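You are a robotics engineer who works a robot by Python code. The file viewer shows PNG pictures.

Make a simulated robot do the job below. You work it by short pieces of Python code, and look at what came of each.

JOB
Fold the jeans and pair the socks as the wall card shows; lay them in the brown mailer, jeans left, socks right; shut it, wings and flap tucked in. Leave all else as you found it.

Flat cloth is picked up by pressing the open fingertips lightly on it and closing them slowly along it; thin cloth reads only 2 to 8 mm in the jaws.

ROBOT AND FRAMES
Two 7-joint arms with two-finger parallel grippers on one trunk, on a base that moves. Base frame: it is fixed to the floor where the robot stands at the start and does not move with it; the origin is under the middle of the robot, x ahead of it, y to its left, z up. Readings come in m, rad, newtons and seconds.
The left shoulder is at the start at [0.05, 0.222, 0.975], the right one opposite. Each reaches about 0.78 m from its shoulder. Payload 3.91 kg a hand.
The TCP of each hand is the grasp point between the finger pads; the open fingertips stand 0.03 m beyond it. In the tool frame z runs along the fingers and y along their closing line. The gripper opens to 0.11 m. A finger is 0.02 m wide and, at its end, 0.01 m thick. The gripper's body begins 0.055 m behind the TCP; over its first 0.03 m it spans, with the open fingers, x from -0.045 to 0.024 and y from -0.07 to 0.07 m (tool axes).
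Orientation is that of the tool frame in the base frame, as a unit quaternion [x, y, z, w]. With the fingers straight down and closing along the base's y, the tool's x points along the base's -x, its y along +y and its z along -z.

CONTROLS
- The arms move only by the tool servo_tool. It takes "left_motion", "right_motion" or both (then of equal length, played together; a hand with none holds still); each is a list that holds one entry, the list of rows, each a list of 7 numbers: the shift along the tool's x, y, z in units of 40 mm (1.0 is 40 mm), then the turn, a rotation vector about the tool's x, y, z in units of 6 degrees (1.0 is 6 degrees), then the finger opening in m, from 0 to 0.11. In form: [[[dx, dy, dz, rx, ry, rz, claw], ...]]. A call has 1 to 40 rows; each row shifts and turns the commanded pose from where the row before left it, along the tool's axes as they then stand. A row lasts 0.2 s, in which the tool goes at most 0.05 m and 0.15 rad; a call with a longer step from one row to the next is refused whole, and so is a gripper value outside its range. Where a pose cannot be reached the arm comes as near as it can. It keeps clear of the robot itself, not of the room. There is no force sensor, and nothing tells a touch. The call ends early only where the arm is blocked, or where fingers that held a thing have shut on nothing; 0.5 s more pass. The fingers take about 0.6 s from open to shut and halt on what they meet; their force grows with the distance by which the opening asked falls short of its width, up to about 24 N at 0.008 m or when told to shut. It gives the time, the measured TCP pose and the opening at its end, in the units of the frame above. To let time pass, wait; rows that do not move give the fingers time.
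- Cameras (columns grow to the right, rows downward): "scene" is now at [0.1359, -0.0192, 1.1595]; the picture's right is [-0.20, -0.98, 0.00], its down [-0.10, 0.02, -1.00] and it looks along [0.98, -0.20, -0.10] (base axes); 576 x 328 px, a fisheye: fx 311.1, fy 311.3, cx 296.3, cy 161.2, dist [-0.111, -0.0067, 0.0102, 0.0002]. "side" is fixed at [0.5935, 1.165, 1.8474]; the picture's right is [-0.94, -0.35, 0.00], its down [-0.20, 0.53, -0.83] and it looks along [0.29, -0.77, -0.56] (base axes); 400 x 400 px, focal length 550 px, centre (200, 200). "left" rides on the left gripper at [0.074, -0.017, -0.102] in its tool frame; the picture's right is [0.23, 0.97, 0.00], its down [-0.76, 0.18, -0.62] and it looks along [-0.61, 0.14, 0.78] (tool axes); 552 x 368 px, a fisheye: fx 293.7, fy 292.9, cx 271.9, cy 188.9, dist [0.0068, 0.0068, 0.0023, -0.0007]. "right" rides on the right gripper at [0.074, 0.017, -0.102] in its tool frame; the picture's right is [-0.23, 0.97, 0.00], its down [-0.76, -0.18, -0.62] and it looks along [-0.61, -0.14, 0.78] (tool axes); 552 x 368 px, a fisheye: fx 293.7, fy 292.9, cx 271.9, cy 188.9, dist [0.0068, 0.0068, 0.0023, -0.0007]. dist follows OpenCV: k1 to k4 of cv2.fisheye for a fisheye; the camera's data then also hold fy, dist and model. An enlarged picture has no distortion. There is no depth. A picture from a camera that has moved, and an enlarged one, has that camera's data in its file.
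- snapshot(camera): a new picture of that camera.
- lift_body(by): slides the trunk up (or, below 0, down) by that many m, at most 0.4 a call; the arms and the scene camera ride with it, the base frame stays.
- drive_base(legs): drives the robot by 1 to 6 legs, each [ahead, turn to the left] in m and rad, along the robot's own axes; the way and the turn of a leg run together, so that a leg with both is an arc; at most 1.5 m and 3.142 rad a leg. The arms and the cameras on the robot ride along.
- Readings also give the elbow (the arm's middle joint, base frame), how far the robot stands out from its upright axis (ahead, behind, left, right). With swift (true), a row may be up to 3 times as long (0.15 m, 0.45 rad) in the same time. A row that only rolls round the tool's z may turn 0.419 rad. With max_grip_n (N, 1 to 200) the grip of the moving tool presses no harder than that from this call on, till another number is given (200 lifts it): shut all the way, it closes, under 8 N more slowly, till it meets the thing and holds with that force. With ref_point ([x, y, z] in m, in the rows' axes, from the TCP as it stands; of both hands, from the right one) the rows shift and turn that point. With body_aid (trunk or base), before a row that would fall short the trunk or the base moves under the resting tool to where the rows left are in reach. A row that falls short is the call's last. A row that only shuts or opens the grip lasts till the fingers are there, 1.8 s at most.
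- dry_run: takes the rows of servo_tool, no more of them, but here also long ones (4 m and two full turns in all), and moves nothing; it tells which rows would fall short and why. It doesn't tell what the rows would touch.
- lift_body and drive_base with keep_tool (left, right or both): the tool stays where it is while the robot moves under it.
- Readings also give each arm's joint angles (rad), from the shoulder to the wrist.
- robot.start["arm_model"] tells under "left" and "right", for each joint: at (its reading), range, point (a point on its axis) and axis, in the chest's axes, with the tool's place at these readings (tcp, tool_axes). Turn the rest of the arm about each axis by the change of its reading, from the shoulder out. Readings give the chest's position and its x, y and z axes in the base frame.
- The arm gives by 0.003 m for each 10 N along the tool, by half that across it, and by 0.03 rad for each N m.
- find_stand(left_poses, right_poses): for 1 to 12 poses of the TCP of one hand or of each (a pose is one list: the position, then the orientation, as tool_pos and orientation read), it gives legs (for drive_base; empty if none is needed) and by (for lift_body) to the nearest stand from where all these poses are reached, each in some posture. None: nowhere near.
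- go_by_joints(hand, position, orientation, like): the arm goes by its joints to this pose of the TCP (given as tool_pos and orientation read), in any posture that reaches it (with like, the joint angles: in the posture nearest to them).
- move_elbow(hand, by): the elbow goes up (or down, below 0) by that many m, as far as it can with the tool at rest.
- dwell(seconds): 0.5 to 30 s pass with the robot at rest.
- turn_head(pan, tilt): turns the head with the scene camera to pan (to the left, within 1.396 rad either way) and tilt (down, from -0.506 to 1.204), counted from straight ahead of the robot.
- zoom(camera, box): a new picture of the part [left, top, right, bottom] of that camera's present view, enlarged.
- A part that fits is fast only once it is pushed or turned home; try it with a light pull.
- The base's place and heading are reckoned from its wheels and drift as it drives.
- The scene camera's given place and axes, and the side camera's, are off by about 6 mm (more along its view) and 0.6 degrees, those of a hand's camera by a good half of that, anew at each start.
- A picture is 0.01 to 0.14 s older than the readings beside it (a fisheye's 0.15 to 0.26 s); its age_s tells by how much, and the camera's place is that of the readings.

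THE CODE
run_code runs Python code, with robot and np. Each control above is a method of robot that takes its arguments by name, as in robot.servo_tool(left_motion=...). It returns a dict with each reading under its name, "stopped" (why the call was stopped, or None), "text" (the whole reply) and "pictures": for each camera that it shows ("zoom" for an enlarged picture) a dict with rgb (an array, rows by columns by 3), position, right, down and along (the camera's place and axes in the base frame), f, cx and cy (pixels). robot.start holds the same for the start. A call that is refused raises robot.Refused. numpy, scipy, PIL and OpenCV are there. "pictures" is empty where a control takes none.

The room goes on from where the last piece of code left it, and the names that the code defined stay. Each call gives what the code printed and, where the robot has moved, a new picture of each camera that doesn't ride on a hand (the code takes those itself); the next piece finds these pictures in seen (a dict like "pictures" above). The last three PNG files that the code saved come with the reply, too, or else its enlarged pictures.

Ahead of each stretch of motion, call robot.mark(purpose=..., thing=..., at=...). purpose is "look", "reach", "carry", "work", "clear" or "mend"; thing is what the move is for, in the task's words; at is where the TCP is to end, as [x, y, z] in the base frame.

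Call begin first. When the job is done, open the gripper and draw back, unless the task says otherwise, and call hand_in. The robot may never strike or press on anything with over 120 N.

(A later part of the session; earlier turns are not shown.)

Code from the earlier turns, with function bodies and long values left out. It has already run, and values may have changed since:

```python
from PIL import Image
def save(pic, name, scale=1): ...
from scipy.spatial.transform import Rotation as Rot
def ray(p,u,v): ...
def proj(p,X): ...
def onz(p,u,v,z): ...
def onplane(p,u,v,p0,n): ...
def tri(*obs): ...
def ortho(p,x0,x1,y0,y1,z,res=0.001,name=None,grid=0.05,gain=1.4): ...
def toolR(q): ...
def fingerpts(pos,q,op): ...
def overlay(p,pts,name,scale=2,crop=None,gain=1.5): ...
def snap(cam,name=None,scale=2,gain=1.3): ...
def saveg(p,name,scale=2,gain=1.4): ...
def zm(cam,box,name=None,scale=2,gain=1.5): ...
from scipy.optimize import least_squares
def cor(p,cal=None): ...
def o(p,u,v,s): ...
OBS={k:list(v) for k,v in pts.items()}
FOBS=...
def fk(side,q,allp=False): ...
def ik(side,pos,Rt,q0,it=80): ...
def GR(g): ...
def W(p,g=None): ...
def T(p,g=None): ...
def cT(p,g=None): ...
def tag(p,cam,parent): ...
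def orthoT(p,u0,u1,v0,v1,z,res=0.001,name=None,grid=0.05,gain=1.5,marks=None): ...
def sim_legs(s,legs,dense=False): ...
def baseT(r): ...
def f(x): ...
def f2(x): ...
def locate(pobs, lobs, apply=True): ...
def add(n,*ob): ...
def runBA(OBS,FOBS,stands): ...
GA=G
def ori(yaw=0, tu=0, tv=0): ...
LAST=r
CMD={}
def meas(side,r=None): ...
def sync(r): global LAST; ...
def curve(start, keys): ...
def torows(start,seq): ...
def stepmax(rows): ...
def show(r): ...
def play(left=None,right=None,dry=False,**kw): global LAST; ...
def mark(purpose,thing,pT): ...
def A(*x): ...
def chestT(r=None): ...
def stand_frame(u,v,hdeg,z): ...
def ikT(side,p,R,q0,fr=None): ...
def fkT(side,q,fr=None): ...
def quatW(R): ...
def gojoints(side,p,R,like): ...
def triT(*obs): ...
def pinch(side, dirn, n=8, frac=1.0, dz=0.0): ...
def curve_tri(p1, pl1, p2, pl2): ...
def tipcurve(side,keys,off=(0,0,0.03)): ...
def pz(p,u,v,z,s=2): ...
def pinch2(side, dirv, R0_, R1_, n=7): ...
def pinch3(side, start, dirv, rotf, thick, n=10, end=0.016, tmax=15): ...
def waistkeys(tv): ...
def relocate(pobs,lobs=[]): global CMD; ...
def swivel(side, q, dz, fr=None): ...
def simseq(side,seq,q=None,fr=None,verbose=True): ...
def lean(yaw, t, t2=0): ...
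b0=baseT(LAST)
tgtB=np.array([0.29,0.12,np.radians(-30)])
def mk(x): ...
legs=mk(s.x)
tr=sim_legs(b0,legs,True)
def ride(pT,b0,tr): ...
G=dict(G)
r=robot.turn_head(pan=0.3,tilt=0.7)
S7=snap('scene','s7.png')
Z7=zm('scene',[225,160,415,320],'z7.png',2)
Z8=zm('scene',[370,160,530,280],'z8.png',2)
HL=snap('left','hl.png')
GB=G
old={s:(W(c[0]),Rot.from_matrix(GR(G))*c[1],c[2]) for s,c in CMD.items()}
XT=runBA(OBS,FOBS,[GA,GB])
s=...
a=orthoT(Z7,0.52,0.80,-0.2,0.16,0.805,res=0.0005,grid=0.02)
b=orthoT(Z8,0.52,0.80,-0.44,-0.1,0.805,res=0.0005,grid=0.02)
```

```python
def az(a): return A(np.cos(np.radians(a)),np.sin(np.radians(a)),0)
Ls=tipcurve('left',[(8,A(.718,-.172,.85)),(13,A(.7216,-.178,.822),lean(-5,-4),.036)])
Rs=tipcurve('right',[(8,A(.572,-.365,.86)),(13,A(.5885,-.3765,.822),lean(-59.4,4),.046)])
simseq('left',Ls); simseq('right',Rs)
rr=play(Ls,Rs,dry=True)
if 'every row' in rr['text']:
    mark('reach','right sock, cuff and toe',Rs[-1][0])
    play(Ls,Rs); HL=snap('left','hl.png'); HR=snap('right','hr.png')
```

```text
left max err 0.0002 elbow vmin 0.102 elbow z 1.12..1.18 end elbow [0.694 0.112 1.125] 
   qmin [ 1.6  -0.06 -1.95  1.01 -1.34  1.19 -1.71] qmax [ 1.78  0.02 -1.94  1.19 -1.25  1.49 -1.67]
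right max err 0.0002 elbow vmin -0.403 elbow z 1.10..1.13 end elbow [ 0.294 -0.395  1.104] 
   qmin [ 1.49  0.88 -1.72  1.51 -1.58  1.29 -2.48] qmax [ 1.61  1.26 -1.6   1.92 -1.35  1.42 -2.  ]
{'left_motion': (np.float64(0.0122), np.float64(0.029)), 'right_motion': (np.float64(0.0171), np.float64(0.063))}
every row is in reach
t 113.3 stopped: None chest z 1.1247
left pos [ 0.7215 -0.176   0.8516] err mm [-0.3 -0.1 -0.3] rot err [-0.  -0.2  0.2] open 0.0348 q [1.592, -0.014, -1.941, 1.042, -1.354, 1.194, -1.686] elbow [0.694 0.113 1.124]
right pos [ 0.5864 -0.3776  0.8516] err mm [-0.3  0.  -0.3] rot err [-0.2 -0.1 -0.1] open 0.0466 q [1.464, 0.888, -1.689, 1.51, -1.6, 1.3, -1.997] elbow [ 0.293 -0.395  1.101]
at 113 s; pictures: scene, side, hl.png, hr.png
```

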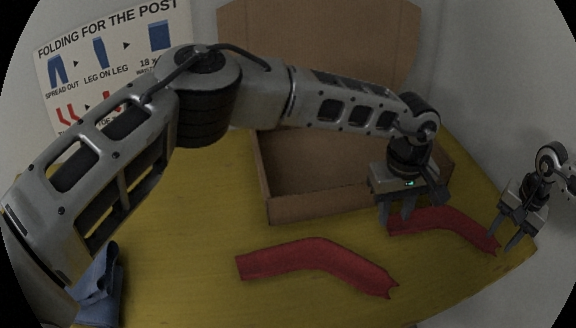

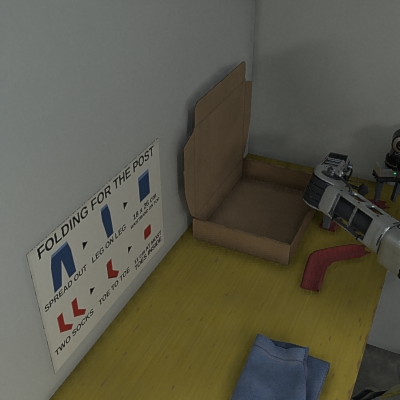

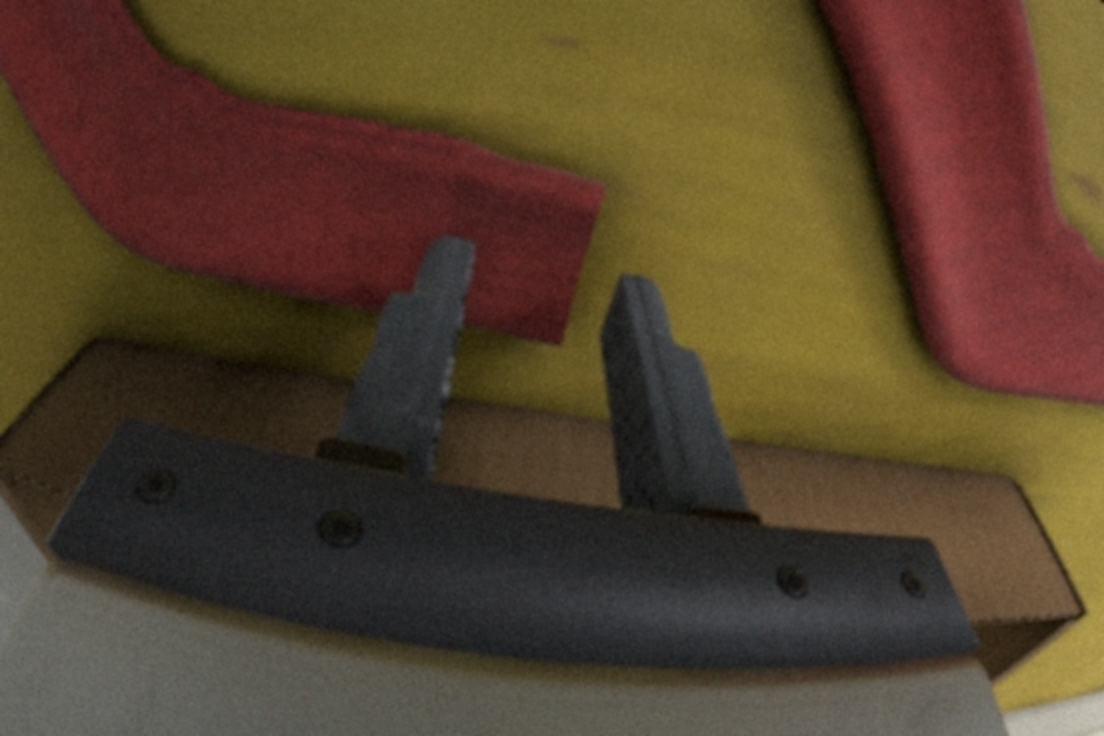

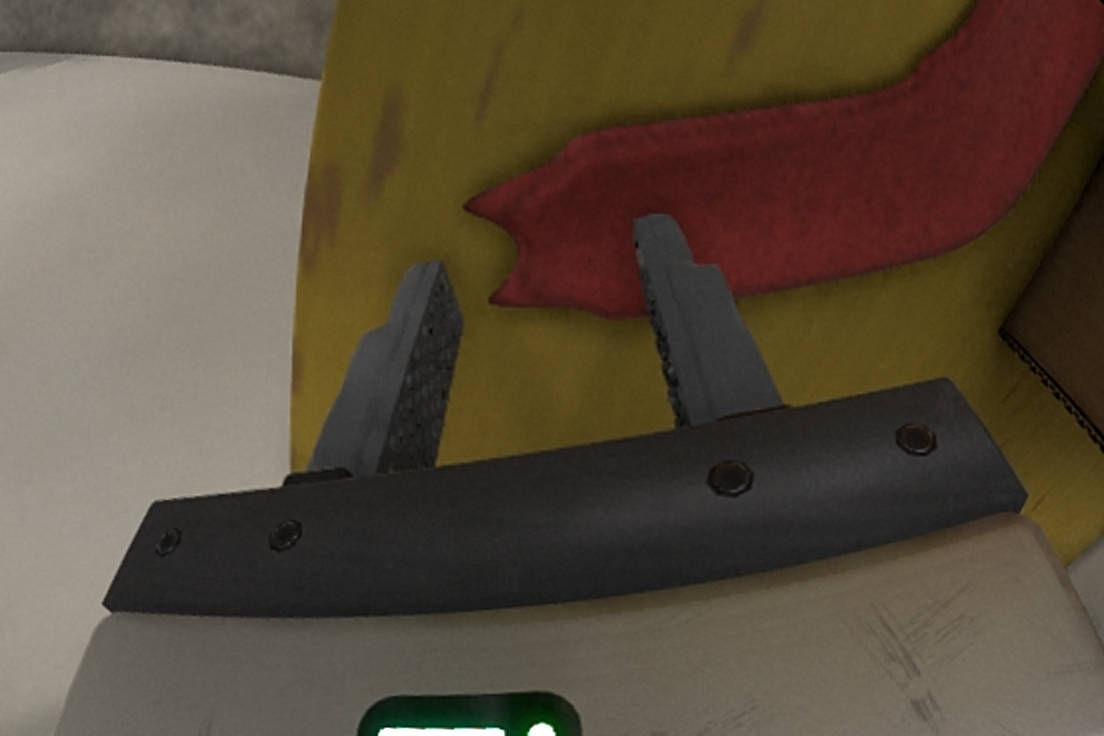

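```python
print(pz(HL,605,184,.807),pz(HL,561,345,.805)); print(pz(HR,463,207,.802),pz(HR,488,301,.802),pz(HR,518,250,.804))
mark('work','right sock, cuff and toe',A(.598,-.371,.83))
l0=tipcurve('left',[(5,A(.7216,-.178,.8002))]); r0=tipcurve('right',[(5,A(.5885,-.3765,.8002))])
l1=pinch3('left',l0[-1],-az(85),lambda a:lean(-5,-a),0.0035,n=6,end=0.013,tmax=10)
r1=pinch3('right',r0[-1],az(30.6),lambda a:lean(-59.4,a),0.0035,n=6,end=0.013,tmax=10)
play(l0+[l0[-1]]+l1,r0+[r0[-1]]+r1); HL=snap('left','hl.png'); HR=snap('right','hr.png')
```

```text
[ 0.6964 -0.166   0.807 ] [ 0.7493 -0.1688  0.805 ]
[ 0.5644 -0.3722  0.802 ] [ 0.5786 -0.3999  0.802 ] [ 0.5823 -0.3802  0.804 ]
t 116.4 stopped: None chest z 1.1252
left pos [ 0.7206 -0.1856  0.8317] err mm [-0.3  0.2  1.6] rot err [-0.   0.2  0.2] open 0.0026 q [1.541, 0.016, -1.932, 1.063, -1.391, 1.068, -1.688] elbow [0.699 0.12  1.109]
right pos [ 0.5988 -0.3702  0.8317] err mm [-0.7 -0.2  1.2] rot err [-0.   0.1 -0.2] open 0.0048 q [1.417, 0.887, -1.695, 1.489, -1.571, 1.162, -2.03] elbow [ 0.292 -0.394  1.091]
at 116 s; pictures: scene, side, hl.png, hr.png
```

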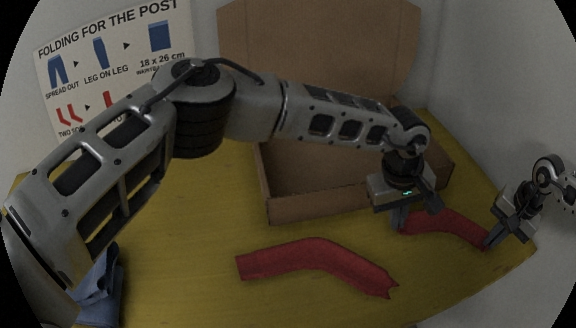

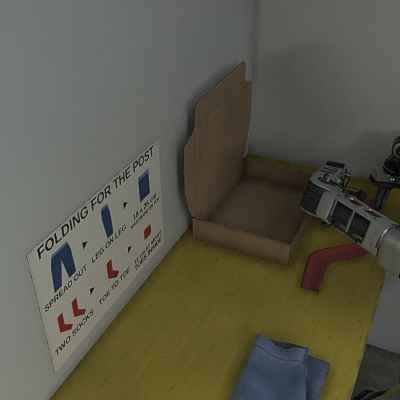

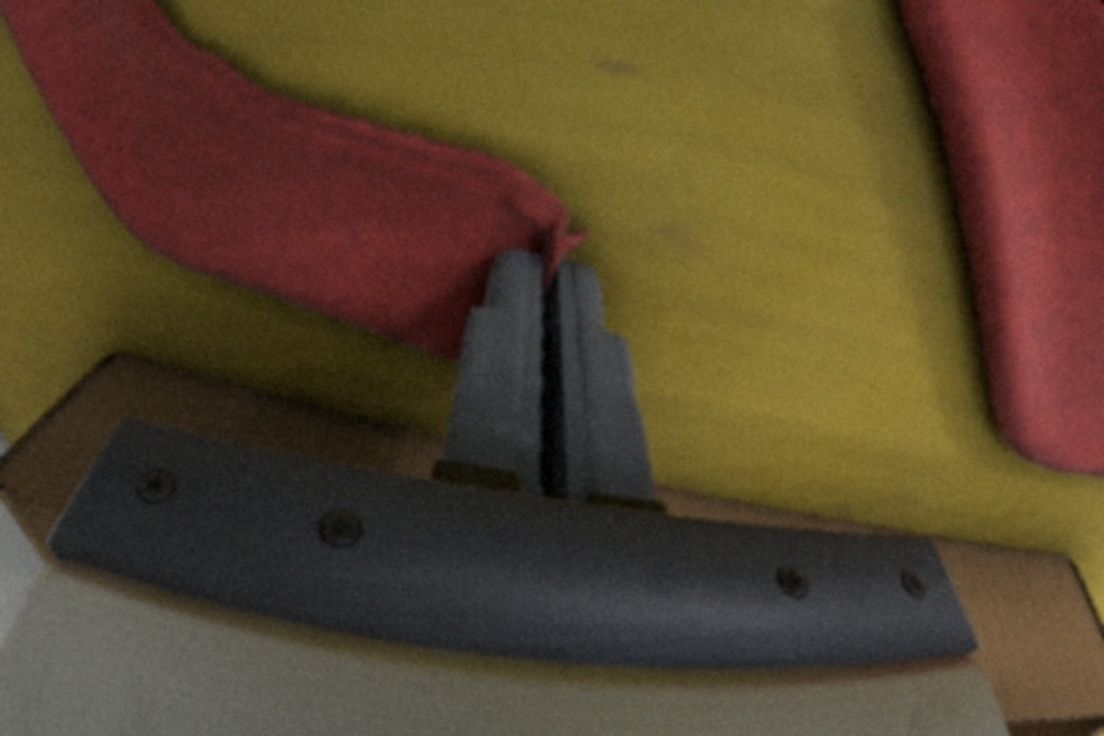

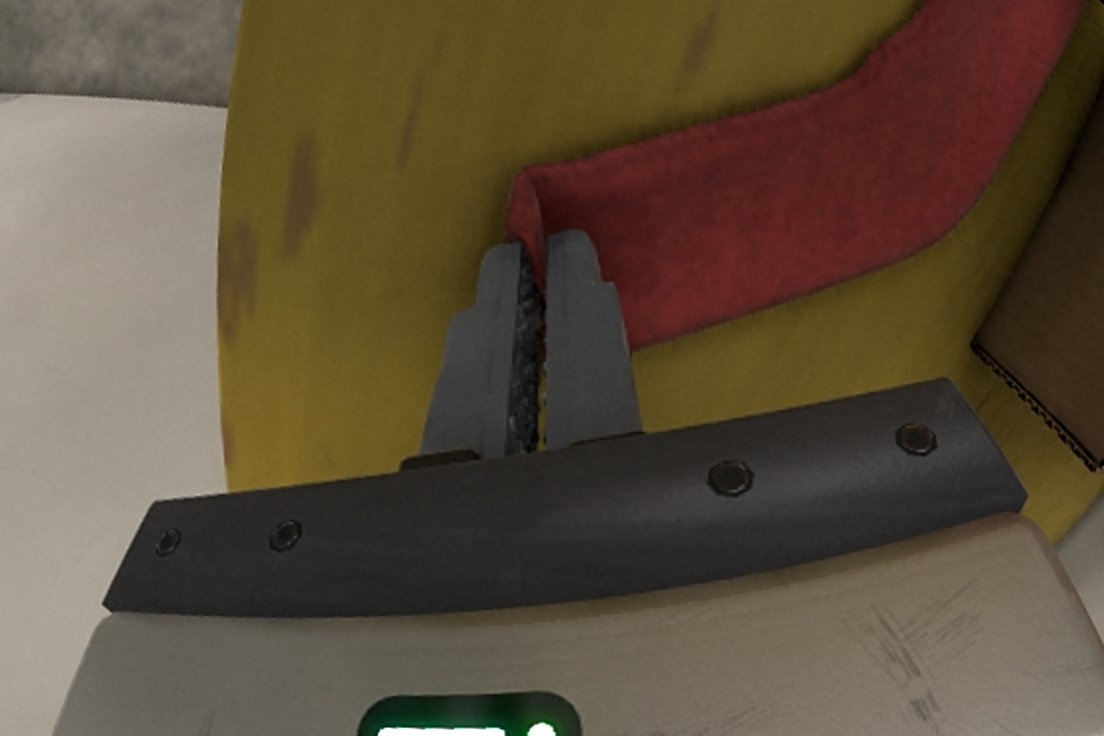

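```python
c2,t2=A(.7227,-.1675,0),A(.5725,-.387,0); c1,t1=A(.6944,.1125,0),A(.5856,-.1294,0)
ang=np.arctan2(*(t1-c1)[1::-1])-np.arctan2(*(t2-c2)[1::-1]); print(np.degrees(ang))
def tip(side): return CMD[side][0]+CMD[side][1].apply([0,0,.03])
tipL0,tipR0=tip('left'),tip('right'); RL0,RR0=CMD['left'][1],CMD['right'][1]
m2,m1=(c2+t2)/2,(c1+t1)/2; nrm=A(.91,-.41,0)
def sockpose(a,h,off=0):
    Rz=Rot.from_euler('z',ang*a); out=[]
    for p,R in ((tipL0,RL0),(tipR0,RR0)):
        out.append((Rz.apply(p-m2)+m2+(m1-m2)*a+A(0,0,h)+nrm*off,Rz*R))
    return out
ks=[(5,sockpose(0.03,.05)),(9,sockpose(.3,.075,.005)),(19,sockpose(1,.068,.03))]
Ls=tipcurve('left',[(n,*k[0]) for n,k in ks]); Rs=tipcurve('right',[(n,*k[1]) for n,k in ks])
simseq('left',Ls); simseq('right',Rs)
rr=play(Ls,Rs,dry=True)
if 'every row' in rr['text']:
    mark('carry','sock, onto the other sock',Rs[-1][0])
    play(Ls,Rs); Z7=zm('scene',[205,140,425,320],'z7.png',2); HL=snap('left','hl.png'); HR=snap('right','hr.png')
```

```text
10.166240912061353
left max err 0.0002 elbow vmin 0.121 elbow z 1.11..1.18 end elbow [0.72  0.389 1.175] 
   qmin [ 1.55  0.02 -2.09  1.07 -1.58  1.07 -1.69] qmax [ 1.89  0.94 -1.9   2.12 -1.36  1.13 -1.37]
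right max err 0.0001 elbow vmin -0.396 elbow z 1.09..1.12 end elbow [ 0.406 -0.343  1.116] 
   qmin [ 1.42  0.47 -1.69  1.49 -1.65  1.17 -2.03] qmax [ 1.56  0.91 -1.66  1.84 -1.54  1.31 -1.44]
{'left_motion': (np.float64(0.0247), np.float64(0.017)), 'right_motion': (np.float64(0.0234), np.float64(0.017))}
every row is in reach
t 120.5 stopped: None chest z 1.1251
left pos [0.7231 0.0826 0.8984] err mm [-0.3  0.4  0.3] rot err [ 0. -0. -0.] open 0.0026 q [1.892, 0.944, -2.096, 2.121, -1.576, 1.08, -1.395] elbow [0.721 0.39  1.175]
right pos [ 0.6371 -0.1205  0.8987] err mm [0.8 0.  0.2] rot err [ 0.3  0.1 -0.4] open 0.0044 q [1.536, 0.468, -1.66, 1.824, -1.646, 1.302, -1.435] elbow [ 0.406 -0.343  1.114]
at 121 s; pictures: scene, side, z7.png, hl.png, hr.png
```

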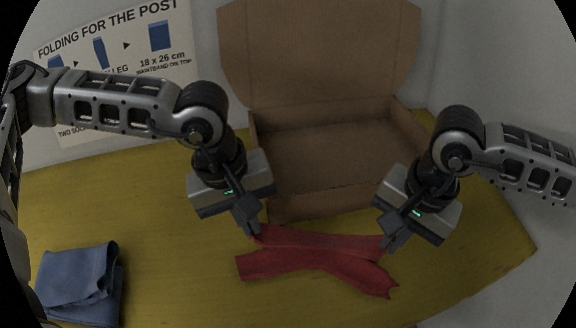

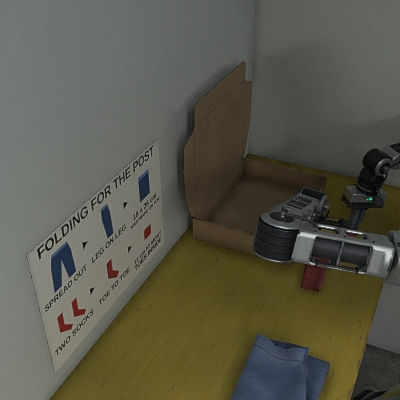

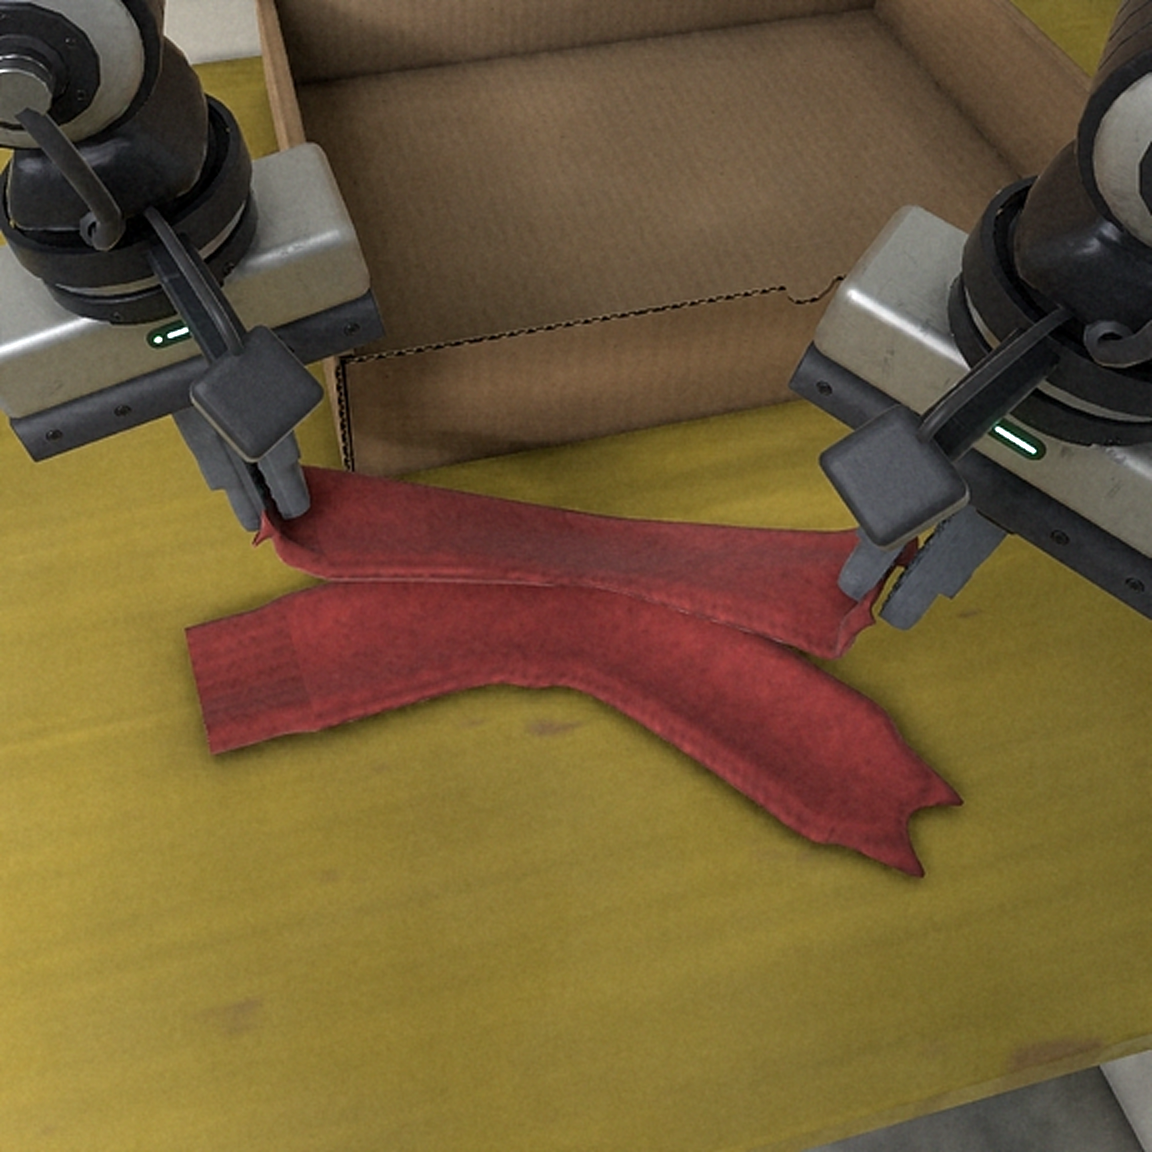

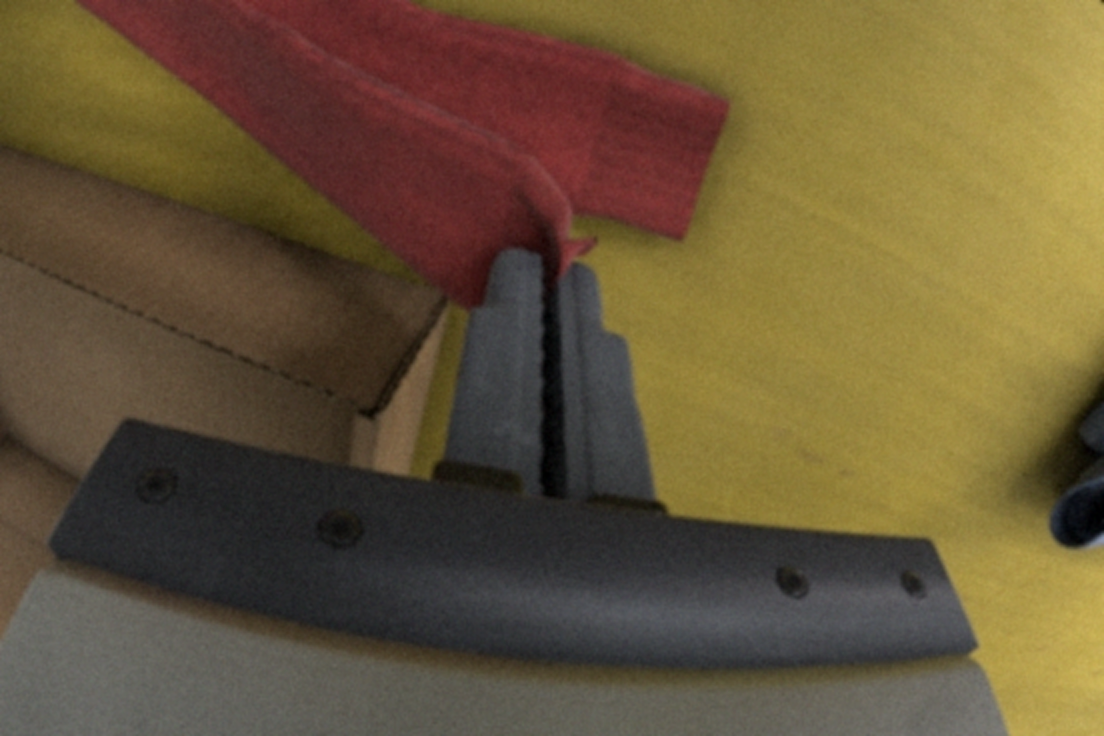

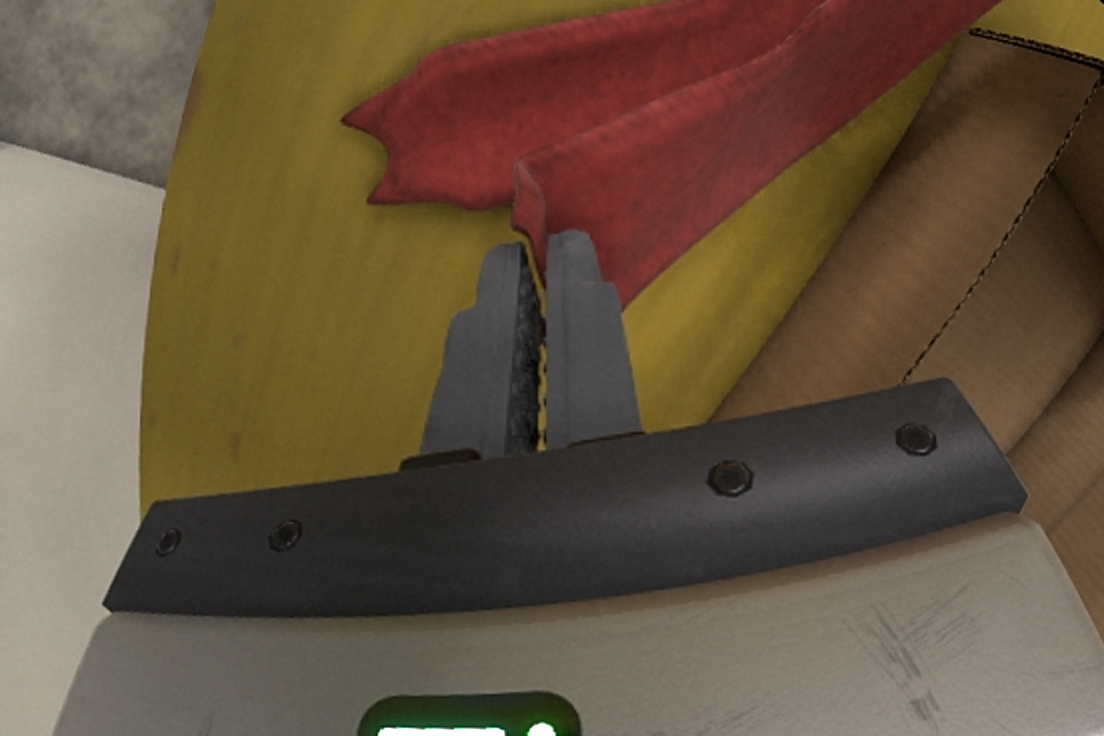

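```python
ks=[(4,sockpose(1,.047,.017)),(7,sockpose(1,.028,.006)),(11,sockpose(1,.009,0))]
Ls=tipcurve('left',[(n,*k[0]) for n,k in ks]); Rs=tipcurve('right',[(n,*k[1]) for n,k in ks])
play(Ls,Rs); Z7=zm('scene',[205,140,425,320],'z7.png',2); HL=snap('left','hl.png'); HR=snap('right','hr.png')
```

```text
t 123.0 stopped: None chest z 1.1243
left pos [0.6952 0.0944 0.8395] err mm [-0.8 -0.1  0.4] rot err [ 0.1 -0.  -0. ] open 0.0026 q [1.773, 0.934, -2.185, 2.187, -1.799, 0.969, -1.248] elbow [0.726 0.385 1.151]
right pos [ 0.6102 -0.1079  0.8392] err mm [ 1.2  0.3 -0.3] rot err [ 0.   0.2 -0.1] open 0.0044 q [1.45, 0.478, -1.766, 1.899, -1.794, 1.199, -1.34] elbow [ 0.402 -0.343  1.088]
at 123 s; pictures: scene, side, z7.png, hl.png, hr.png
```

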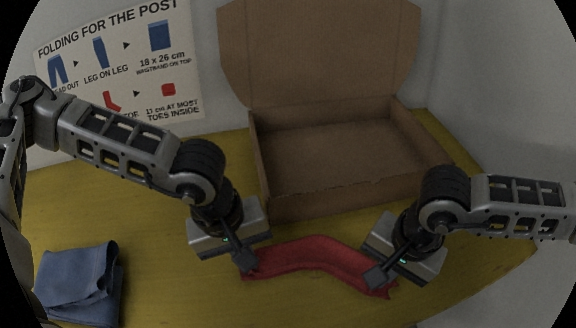

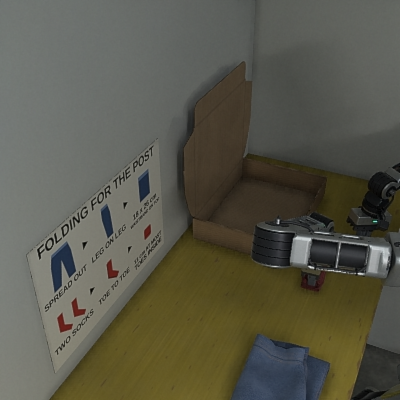

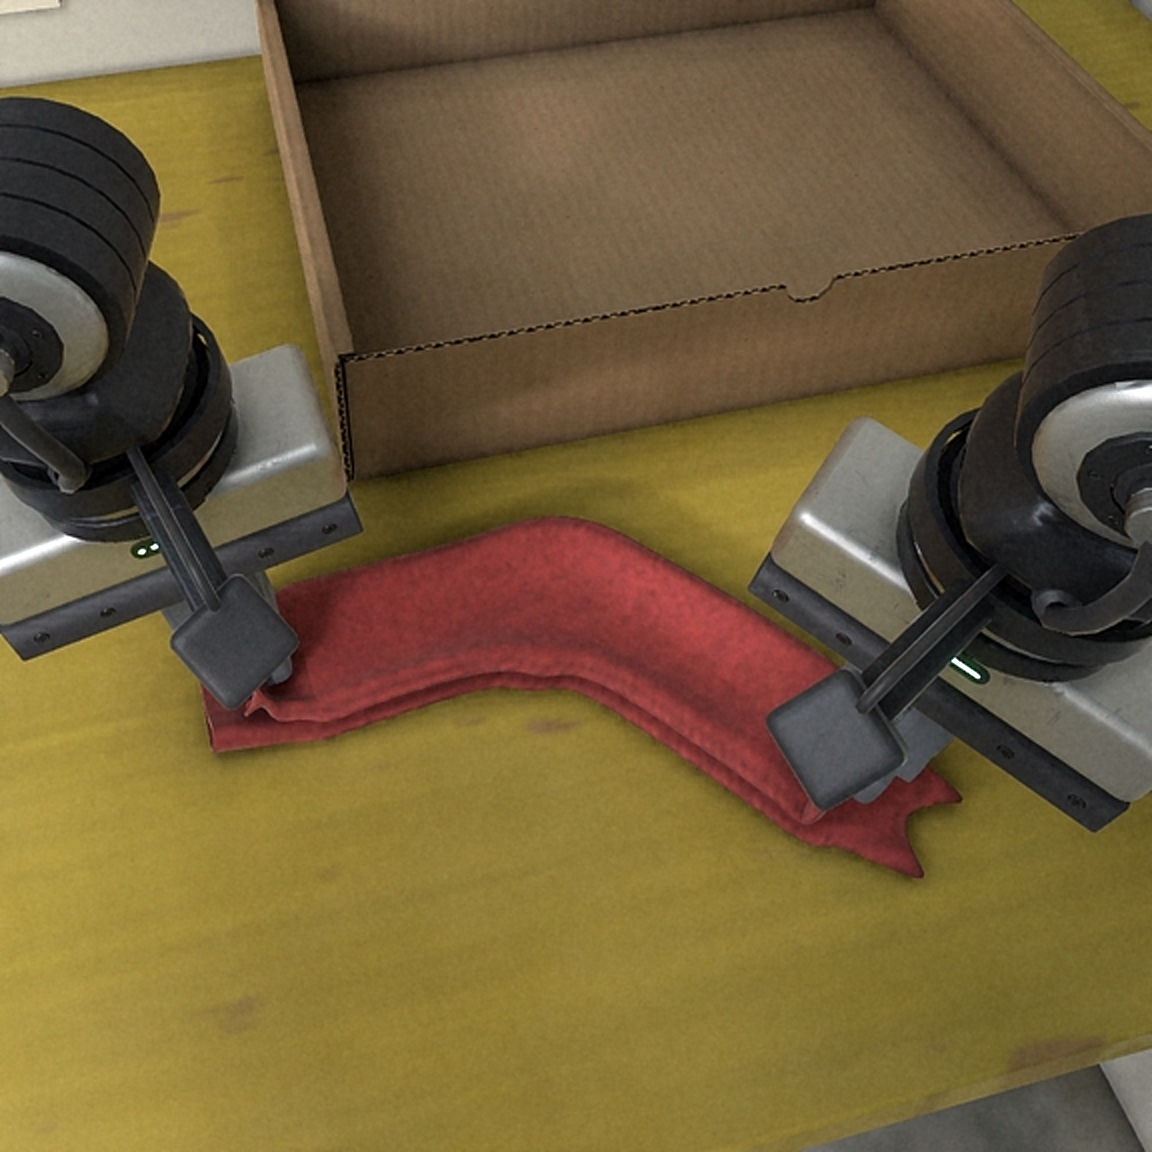

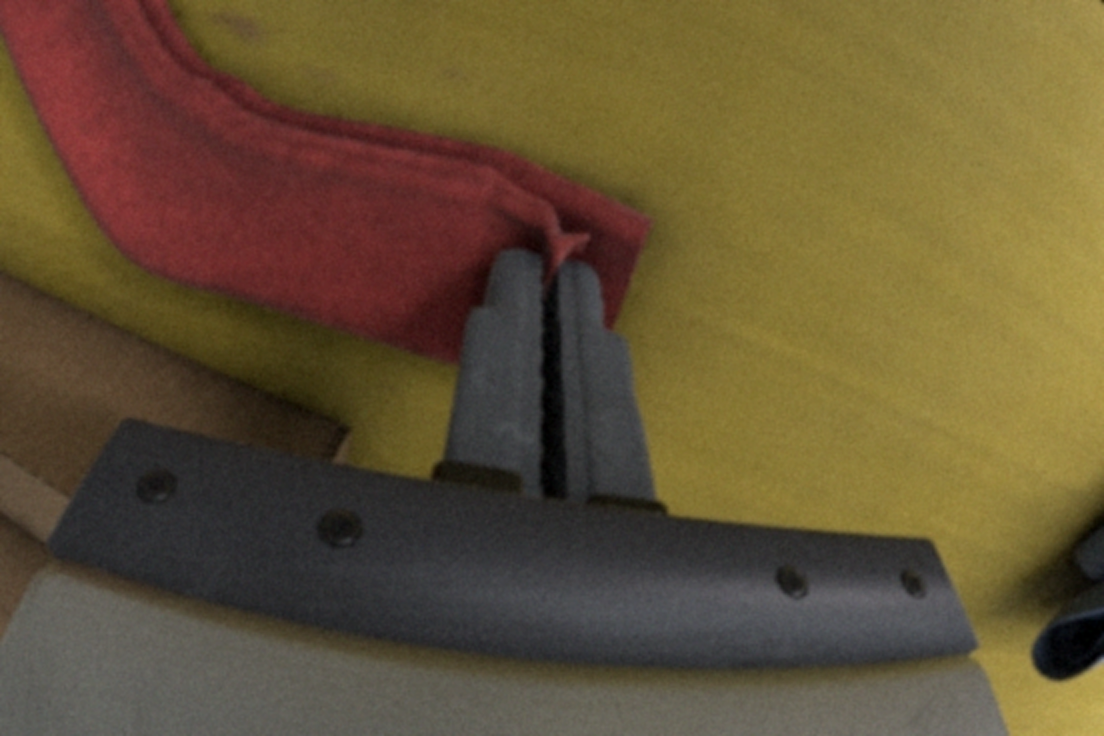

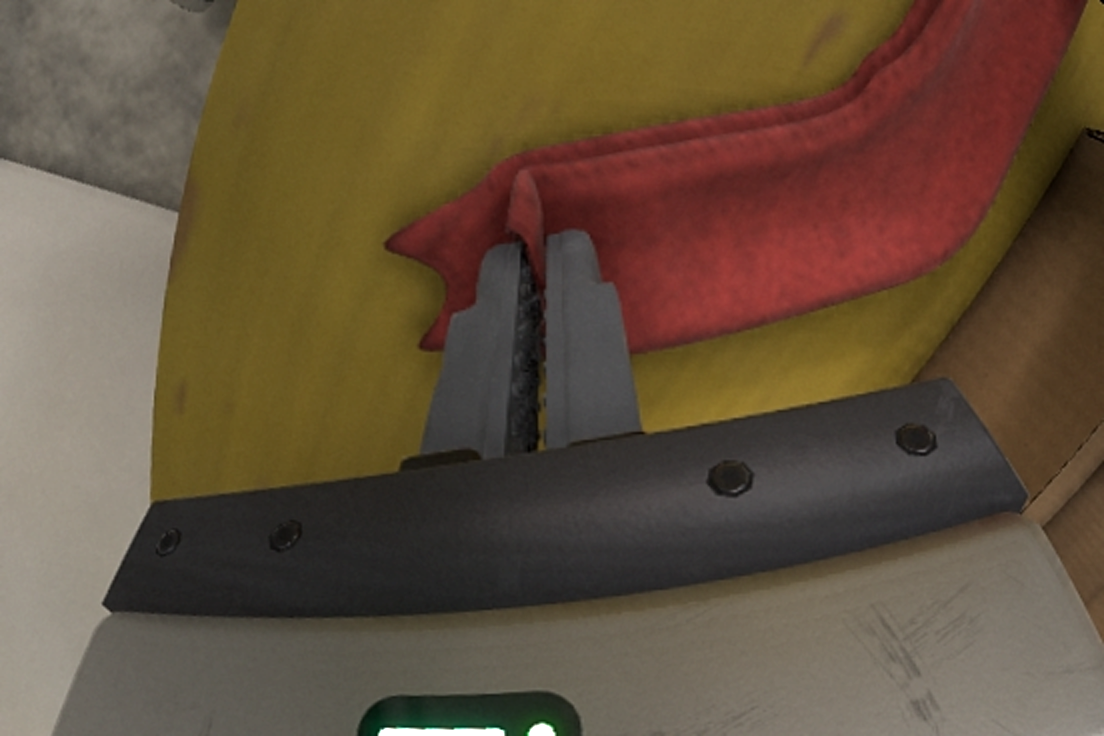

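```python
def anchored(start,dirv,op,R=None):
    p,Q,o0=start; s=np.sign(Q.apply([0,1,0])@np.array(dirv,float)); R=R or Q
    return (p+Q.apply([0,s*0.005,0.03]))-R.apply([0,s*op/2,0])   # tip centre when that finger stays put
yawR=-59.4+10.17; yawL=-5+10.17
tl=anchored(CMD['left'],-az(95),.036); tr_=anchored(CMD['right'],az(41),.05,lean(yawR,5.5)); print(tl,tr_)
Ls=tipcurve('left',[(1,None,None,.012),(4,tl+A(0,0,.003),None,.036),(9,tl+A(0,.015,.045)),(15,A(.695,.19,.885),lean(yawL,-5.5),.042)])
Rs=tipcurve('right',[(1,None,None,.012),(6,tr_+A(0,0,.003),lean(yawR,5.5),.05),(10,A(tr_[0],tr_[1],.8013))])
mark('reach','socks, both toes',Rs[-1][0])
play(Ls,Rs); Z7=zm('scene',[205,140,425,320],'z7.png',2); HR=snap('right','hr.png')
```

```text
[0.6953 0.1021 0.8073] [ 0.5979 -0.1178  0.8084]
t 126.5 stopped: None chest z 1.1243
left pos [0.6945 0.1929 0.9154] err mm [-0.3  0.   0.5] rot err [-0.1  0.2 -0.1] open 0.0414 q [2.021, 1.37, -2.138, 2.374, -1.597, 1.325, -1.552] elbow [0.654 0.494 1.148]
right pos [ 0.5964 -0.1199  0.8332] err mm [ 0.7 -0.1  2. ] rot err [-0.  -0.1  0. ] open 0.0496 q [1.457, 0.485, -1.791, 1.906, -1.782, 1.255, -1.344] elbow [ 0.4   -0.345  1.089]
at 127 s; pictures: scene, side, z7.png, hr.png
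```

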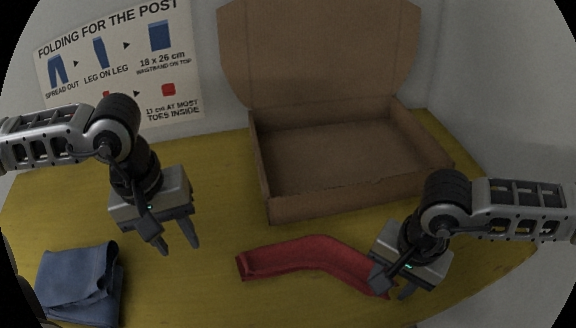

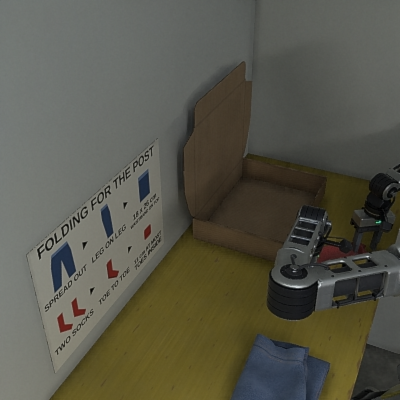

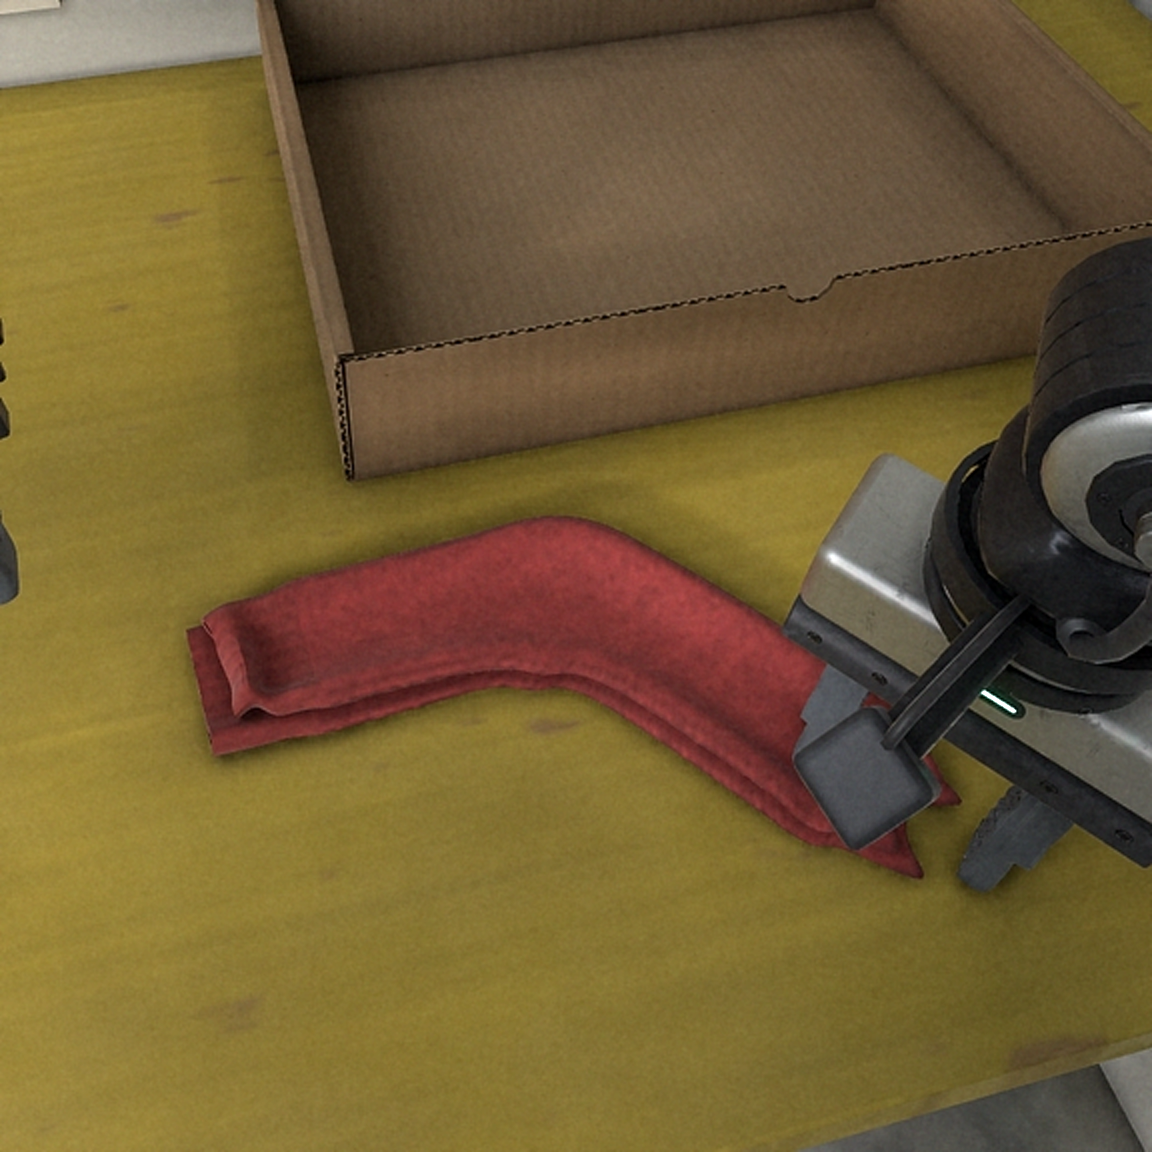

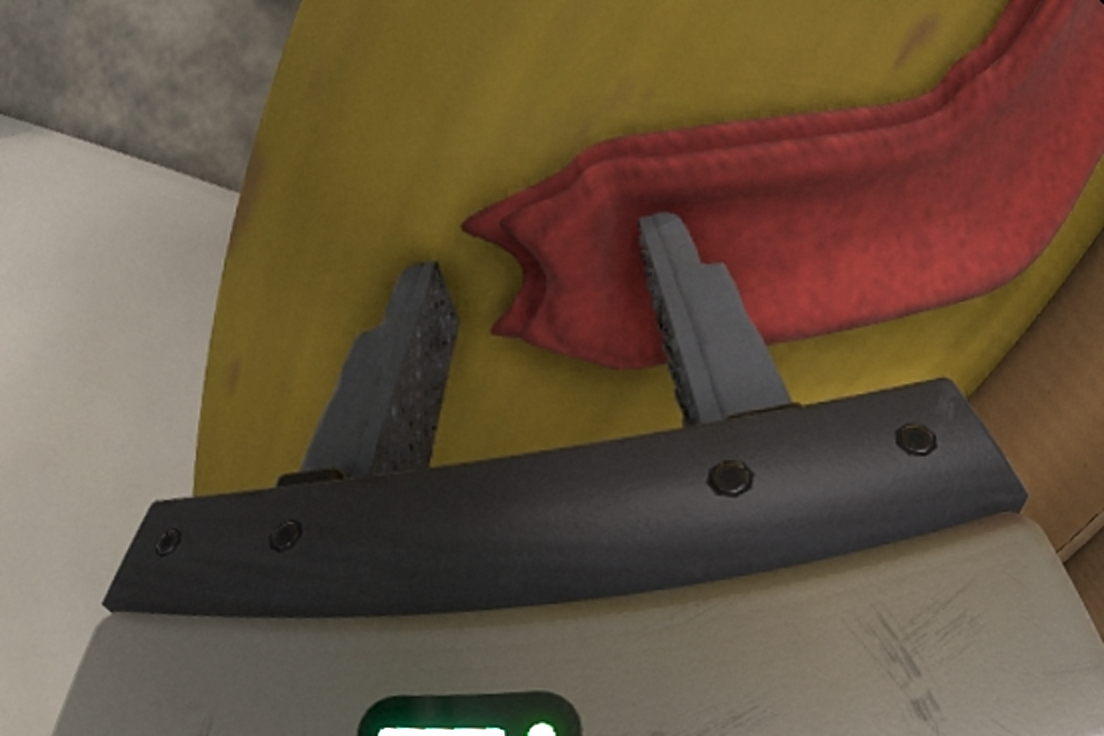

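```python
mark('work','socks, fold the toes in',A(.69,-.005,.85))
play(right=pinch3('right',CMD['right'],az(41),lambda a:lean(yawR,a),0.0055,n=7,end=0.014,tmax=13))
HR=snap('right','hr0.png')
if LAST['right_opening']>0.003:
    Rs=tipcurve('right',[(4,A(.622,-.096,.836),lean(-47,15)),(9,A(.655,-.062,.858),lean(-40,3))])
    simseq('right',Rs); play(right=Rs)
    Z7=zm('scene',[205,140,425,320],'z7.png',2); HR=snap('right','hr.png')
```

```text
t 128.6 stopped: None chest z 1.1243
left pos [0.6944 0.1928 0.9151] err mm [-0.4 -0.1  0.2] rot err [-0.1  0.3 -0.1] open 0.0414 q [2.021, 1.37, -2.138, 2.374, -1.597, 1.325, -1.55] elbow [0.655 0.493 1.148]
right pos [ 0.6081 -0.1094  0.8324] err mm [0.5 0.1 0.7] rot err [ 0.1  0.1 -0.2] open 0.0059 q [1.421, 0.518, -1.766, 1.927, -1.841, 1.145, -1.342] elbow [ 0.39 -0.35  1.08]
right max err 0.0002 elbow vmin -0.351 elbow z 1.08..1.12 end elbow [ 0.461 -0.288  1.117] 
   qmin [ 1.43  0.21 -1.76  1.66 -1.84  1.15 -1.51] qmax [ 1.56  0.52 -1.7   1.95 -1.6   1.38 -1.35]
t 130.9 stopped: None chest z 1.1243
left pos [0.6945 0.1927 0.915 ] err mm [-0.3 -0.2  0.1] rot err [-0.   0.3 -0.1] open 0.0414 q [2.021, 1.368, -2.138, 2.374, -1.599, 1.325, -1.55] elbow [0.655 0.493 1.148]
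right pos [ 0.6545 -0.0635  0.8883] err mm [ 0.5 -0.3  0.3] rot err [-0.   0.1  0.1] open 0.0056 q [1.55, 0.204, -1.698, 1.653, -1.604, 1.391, -1.517] elbow [ 0.462 -0.288  1.116]
at 131 s; pictures: scene, side, hr0.png, z7.png, hr.png
```

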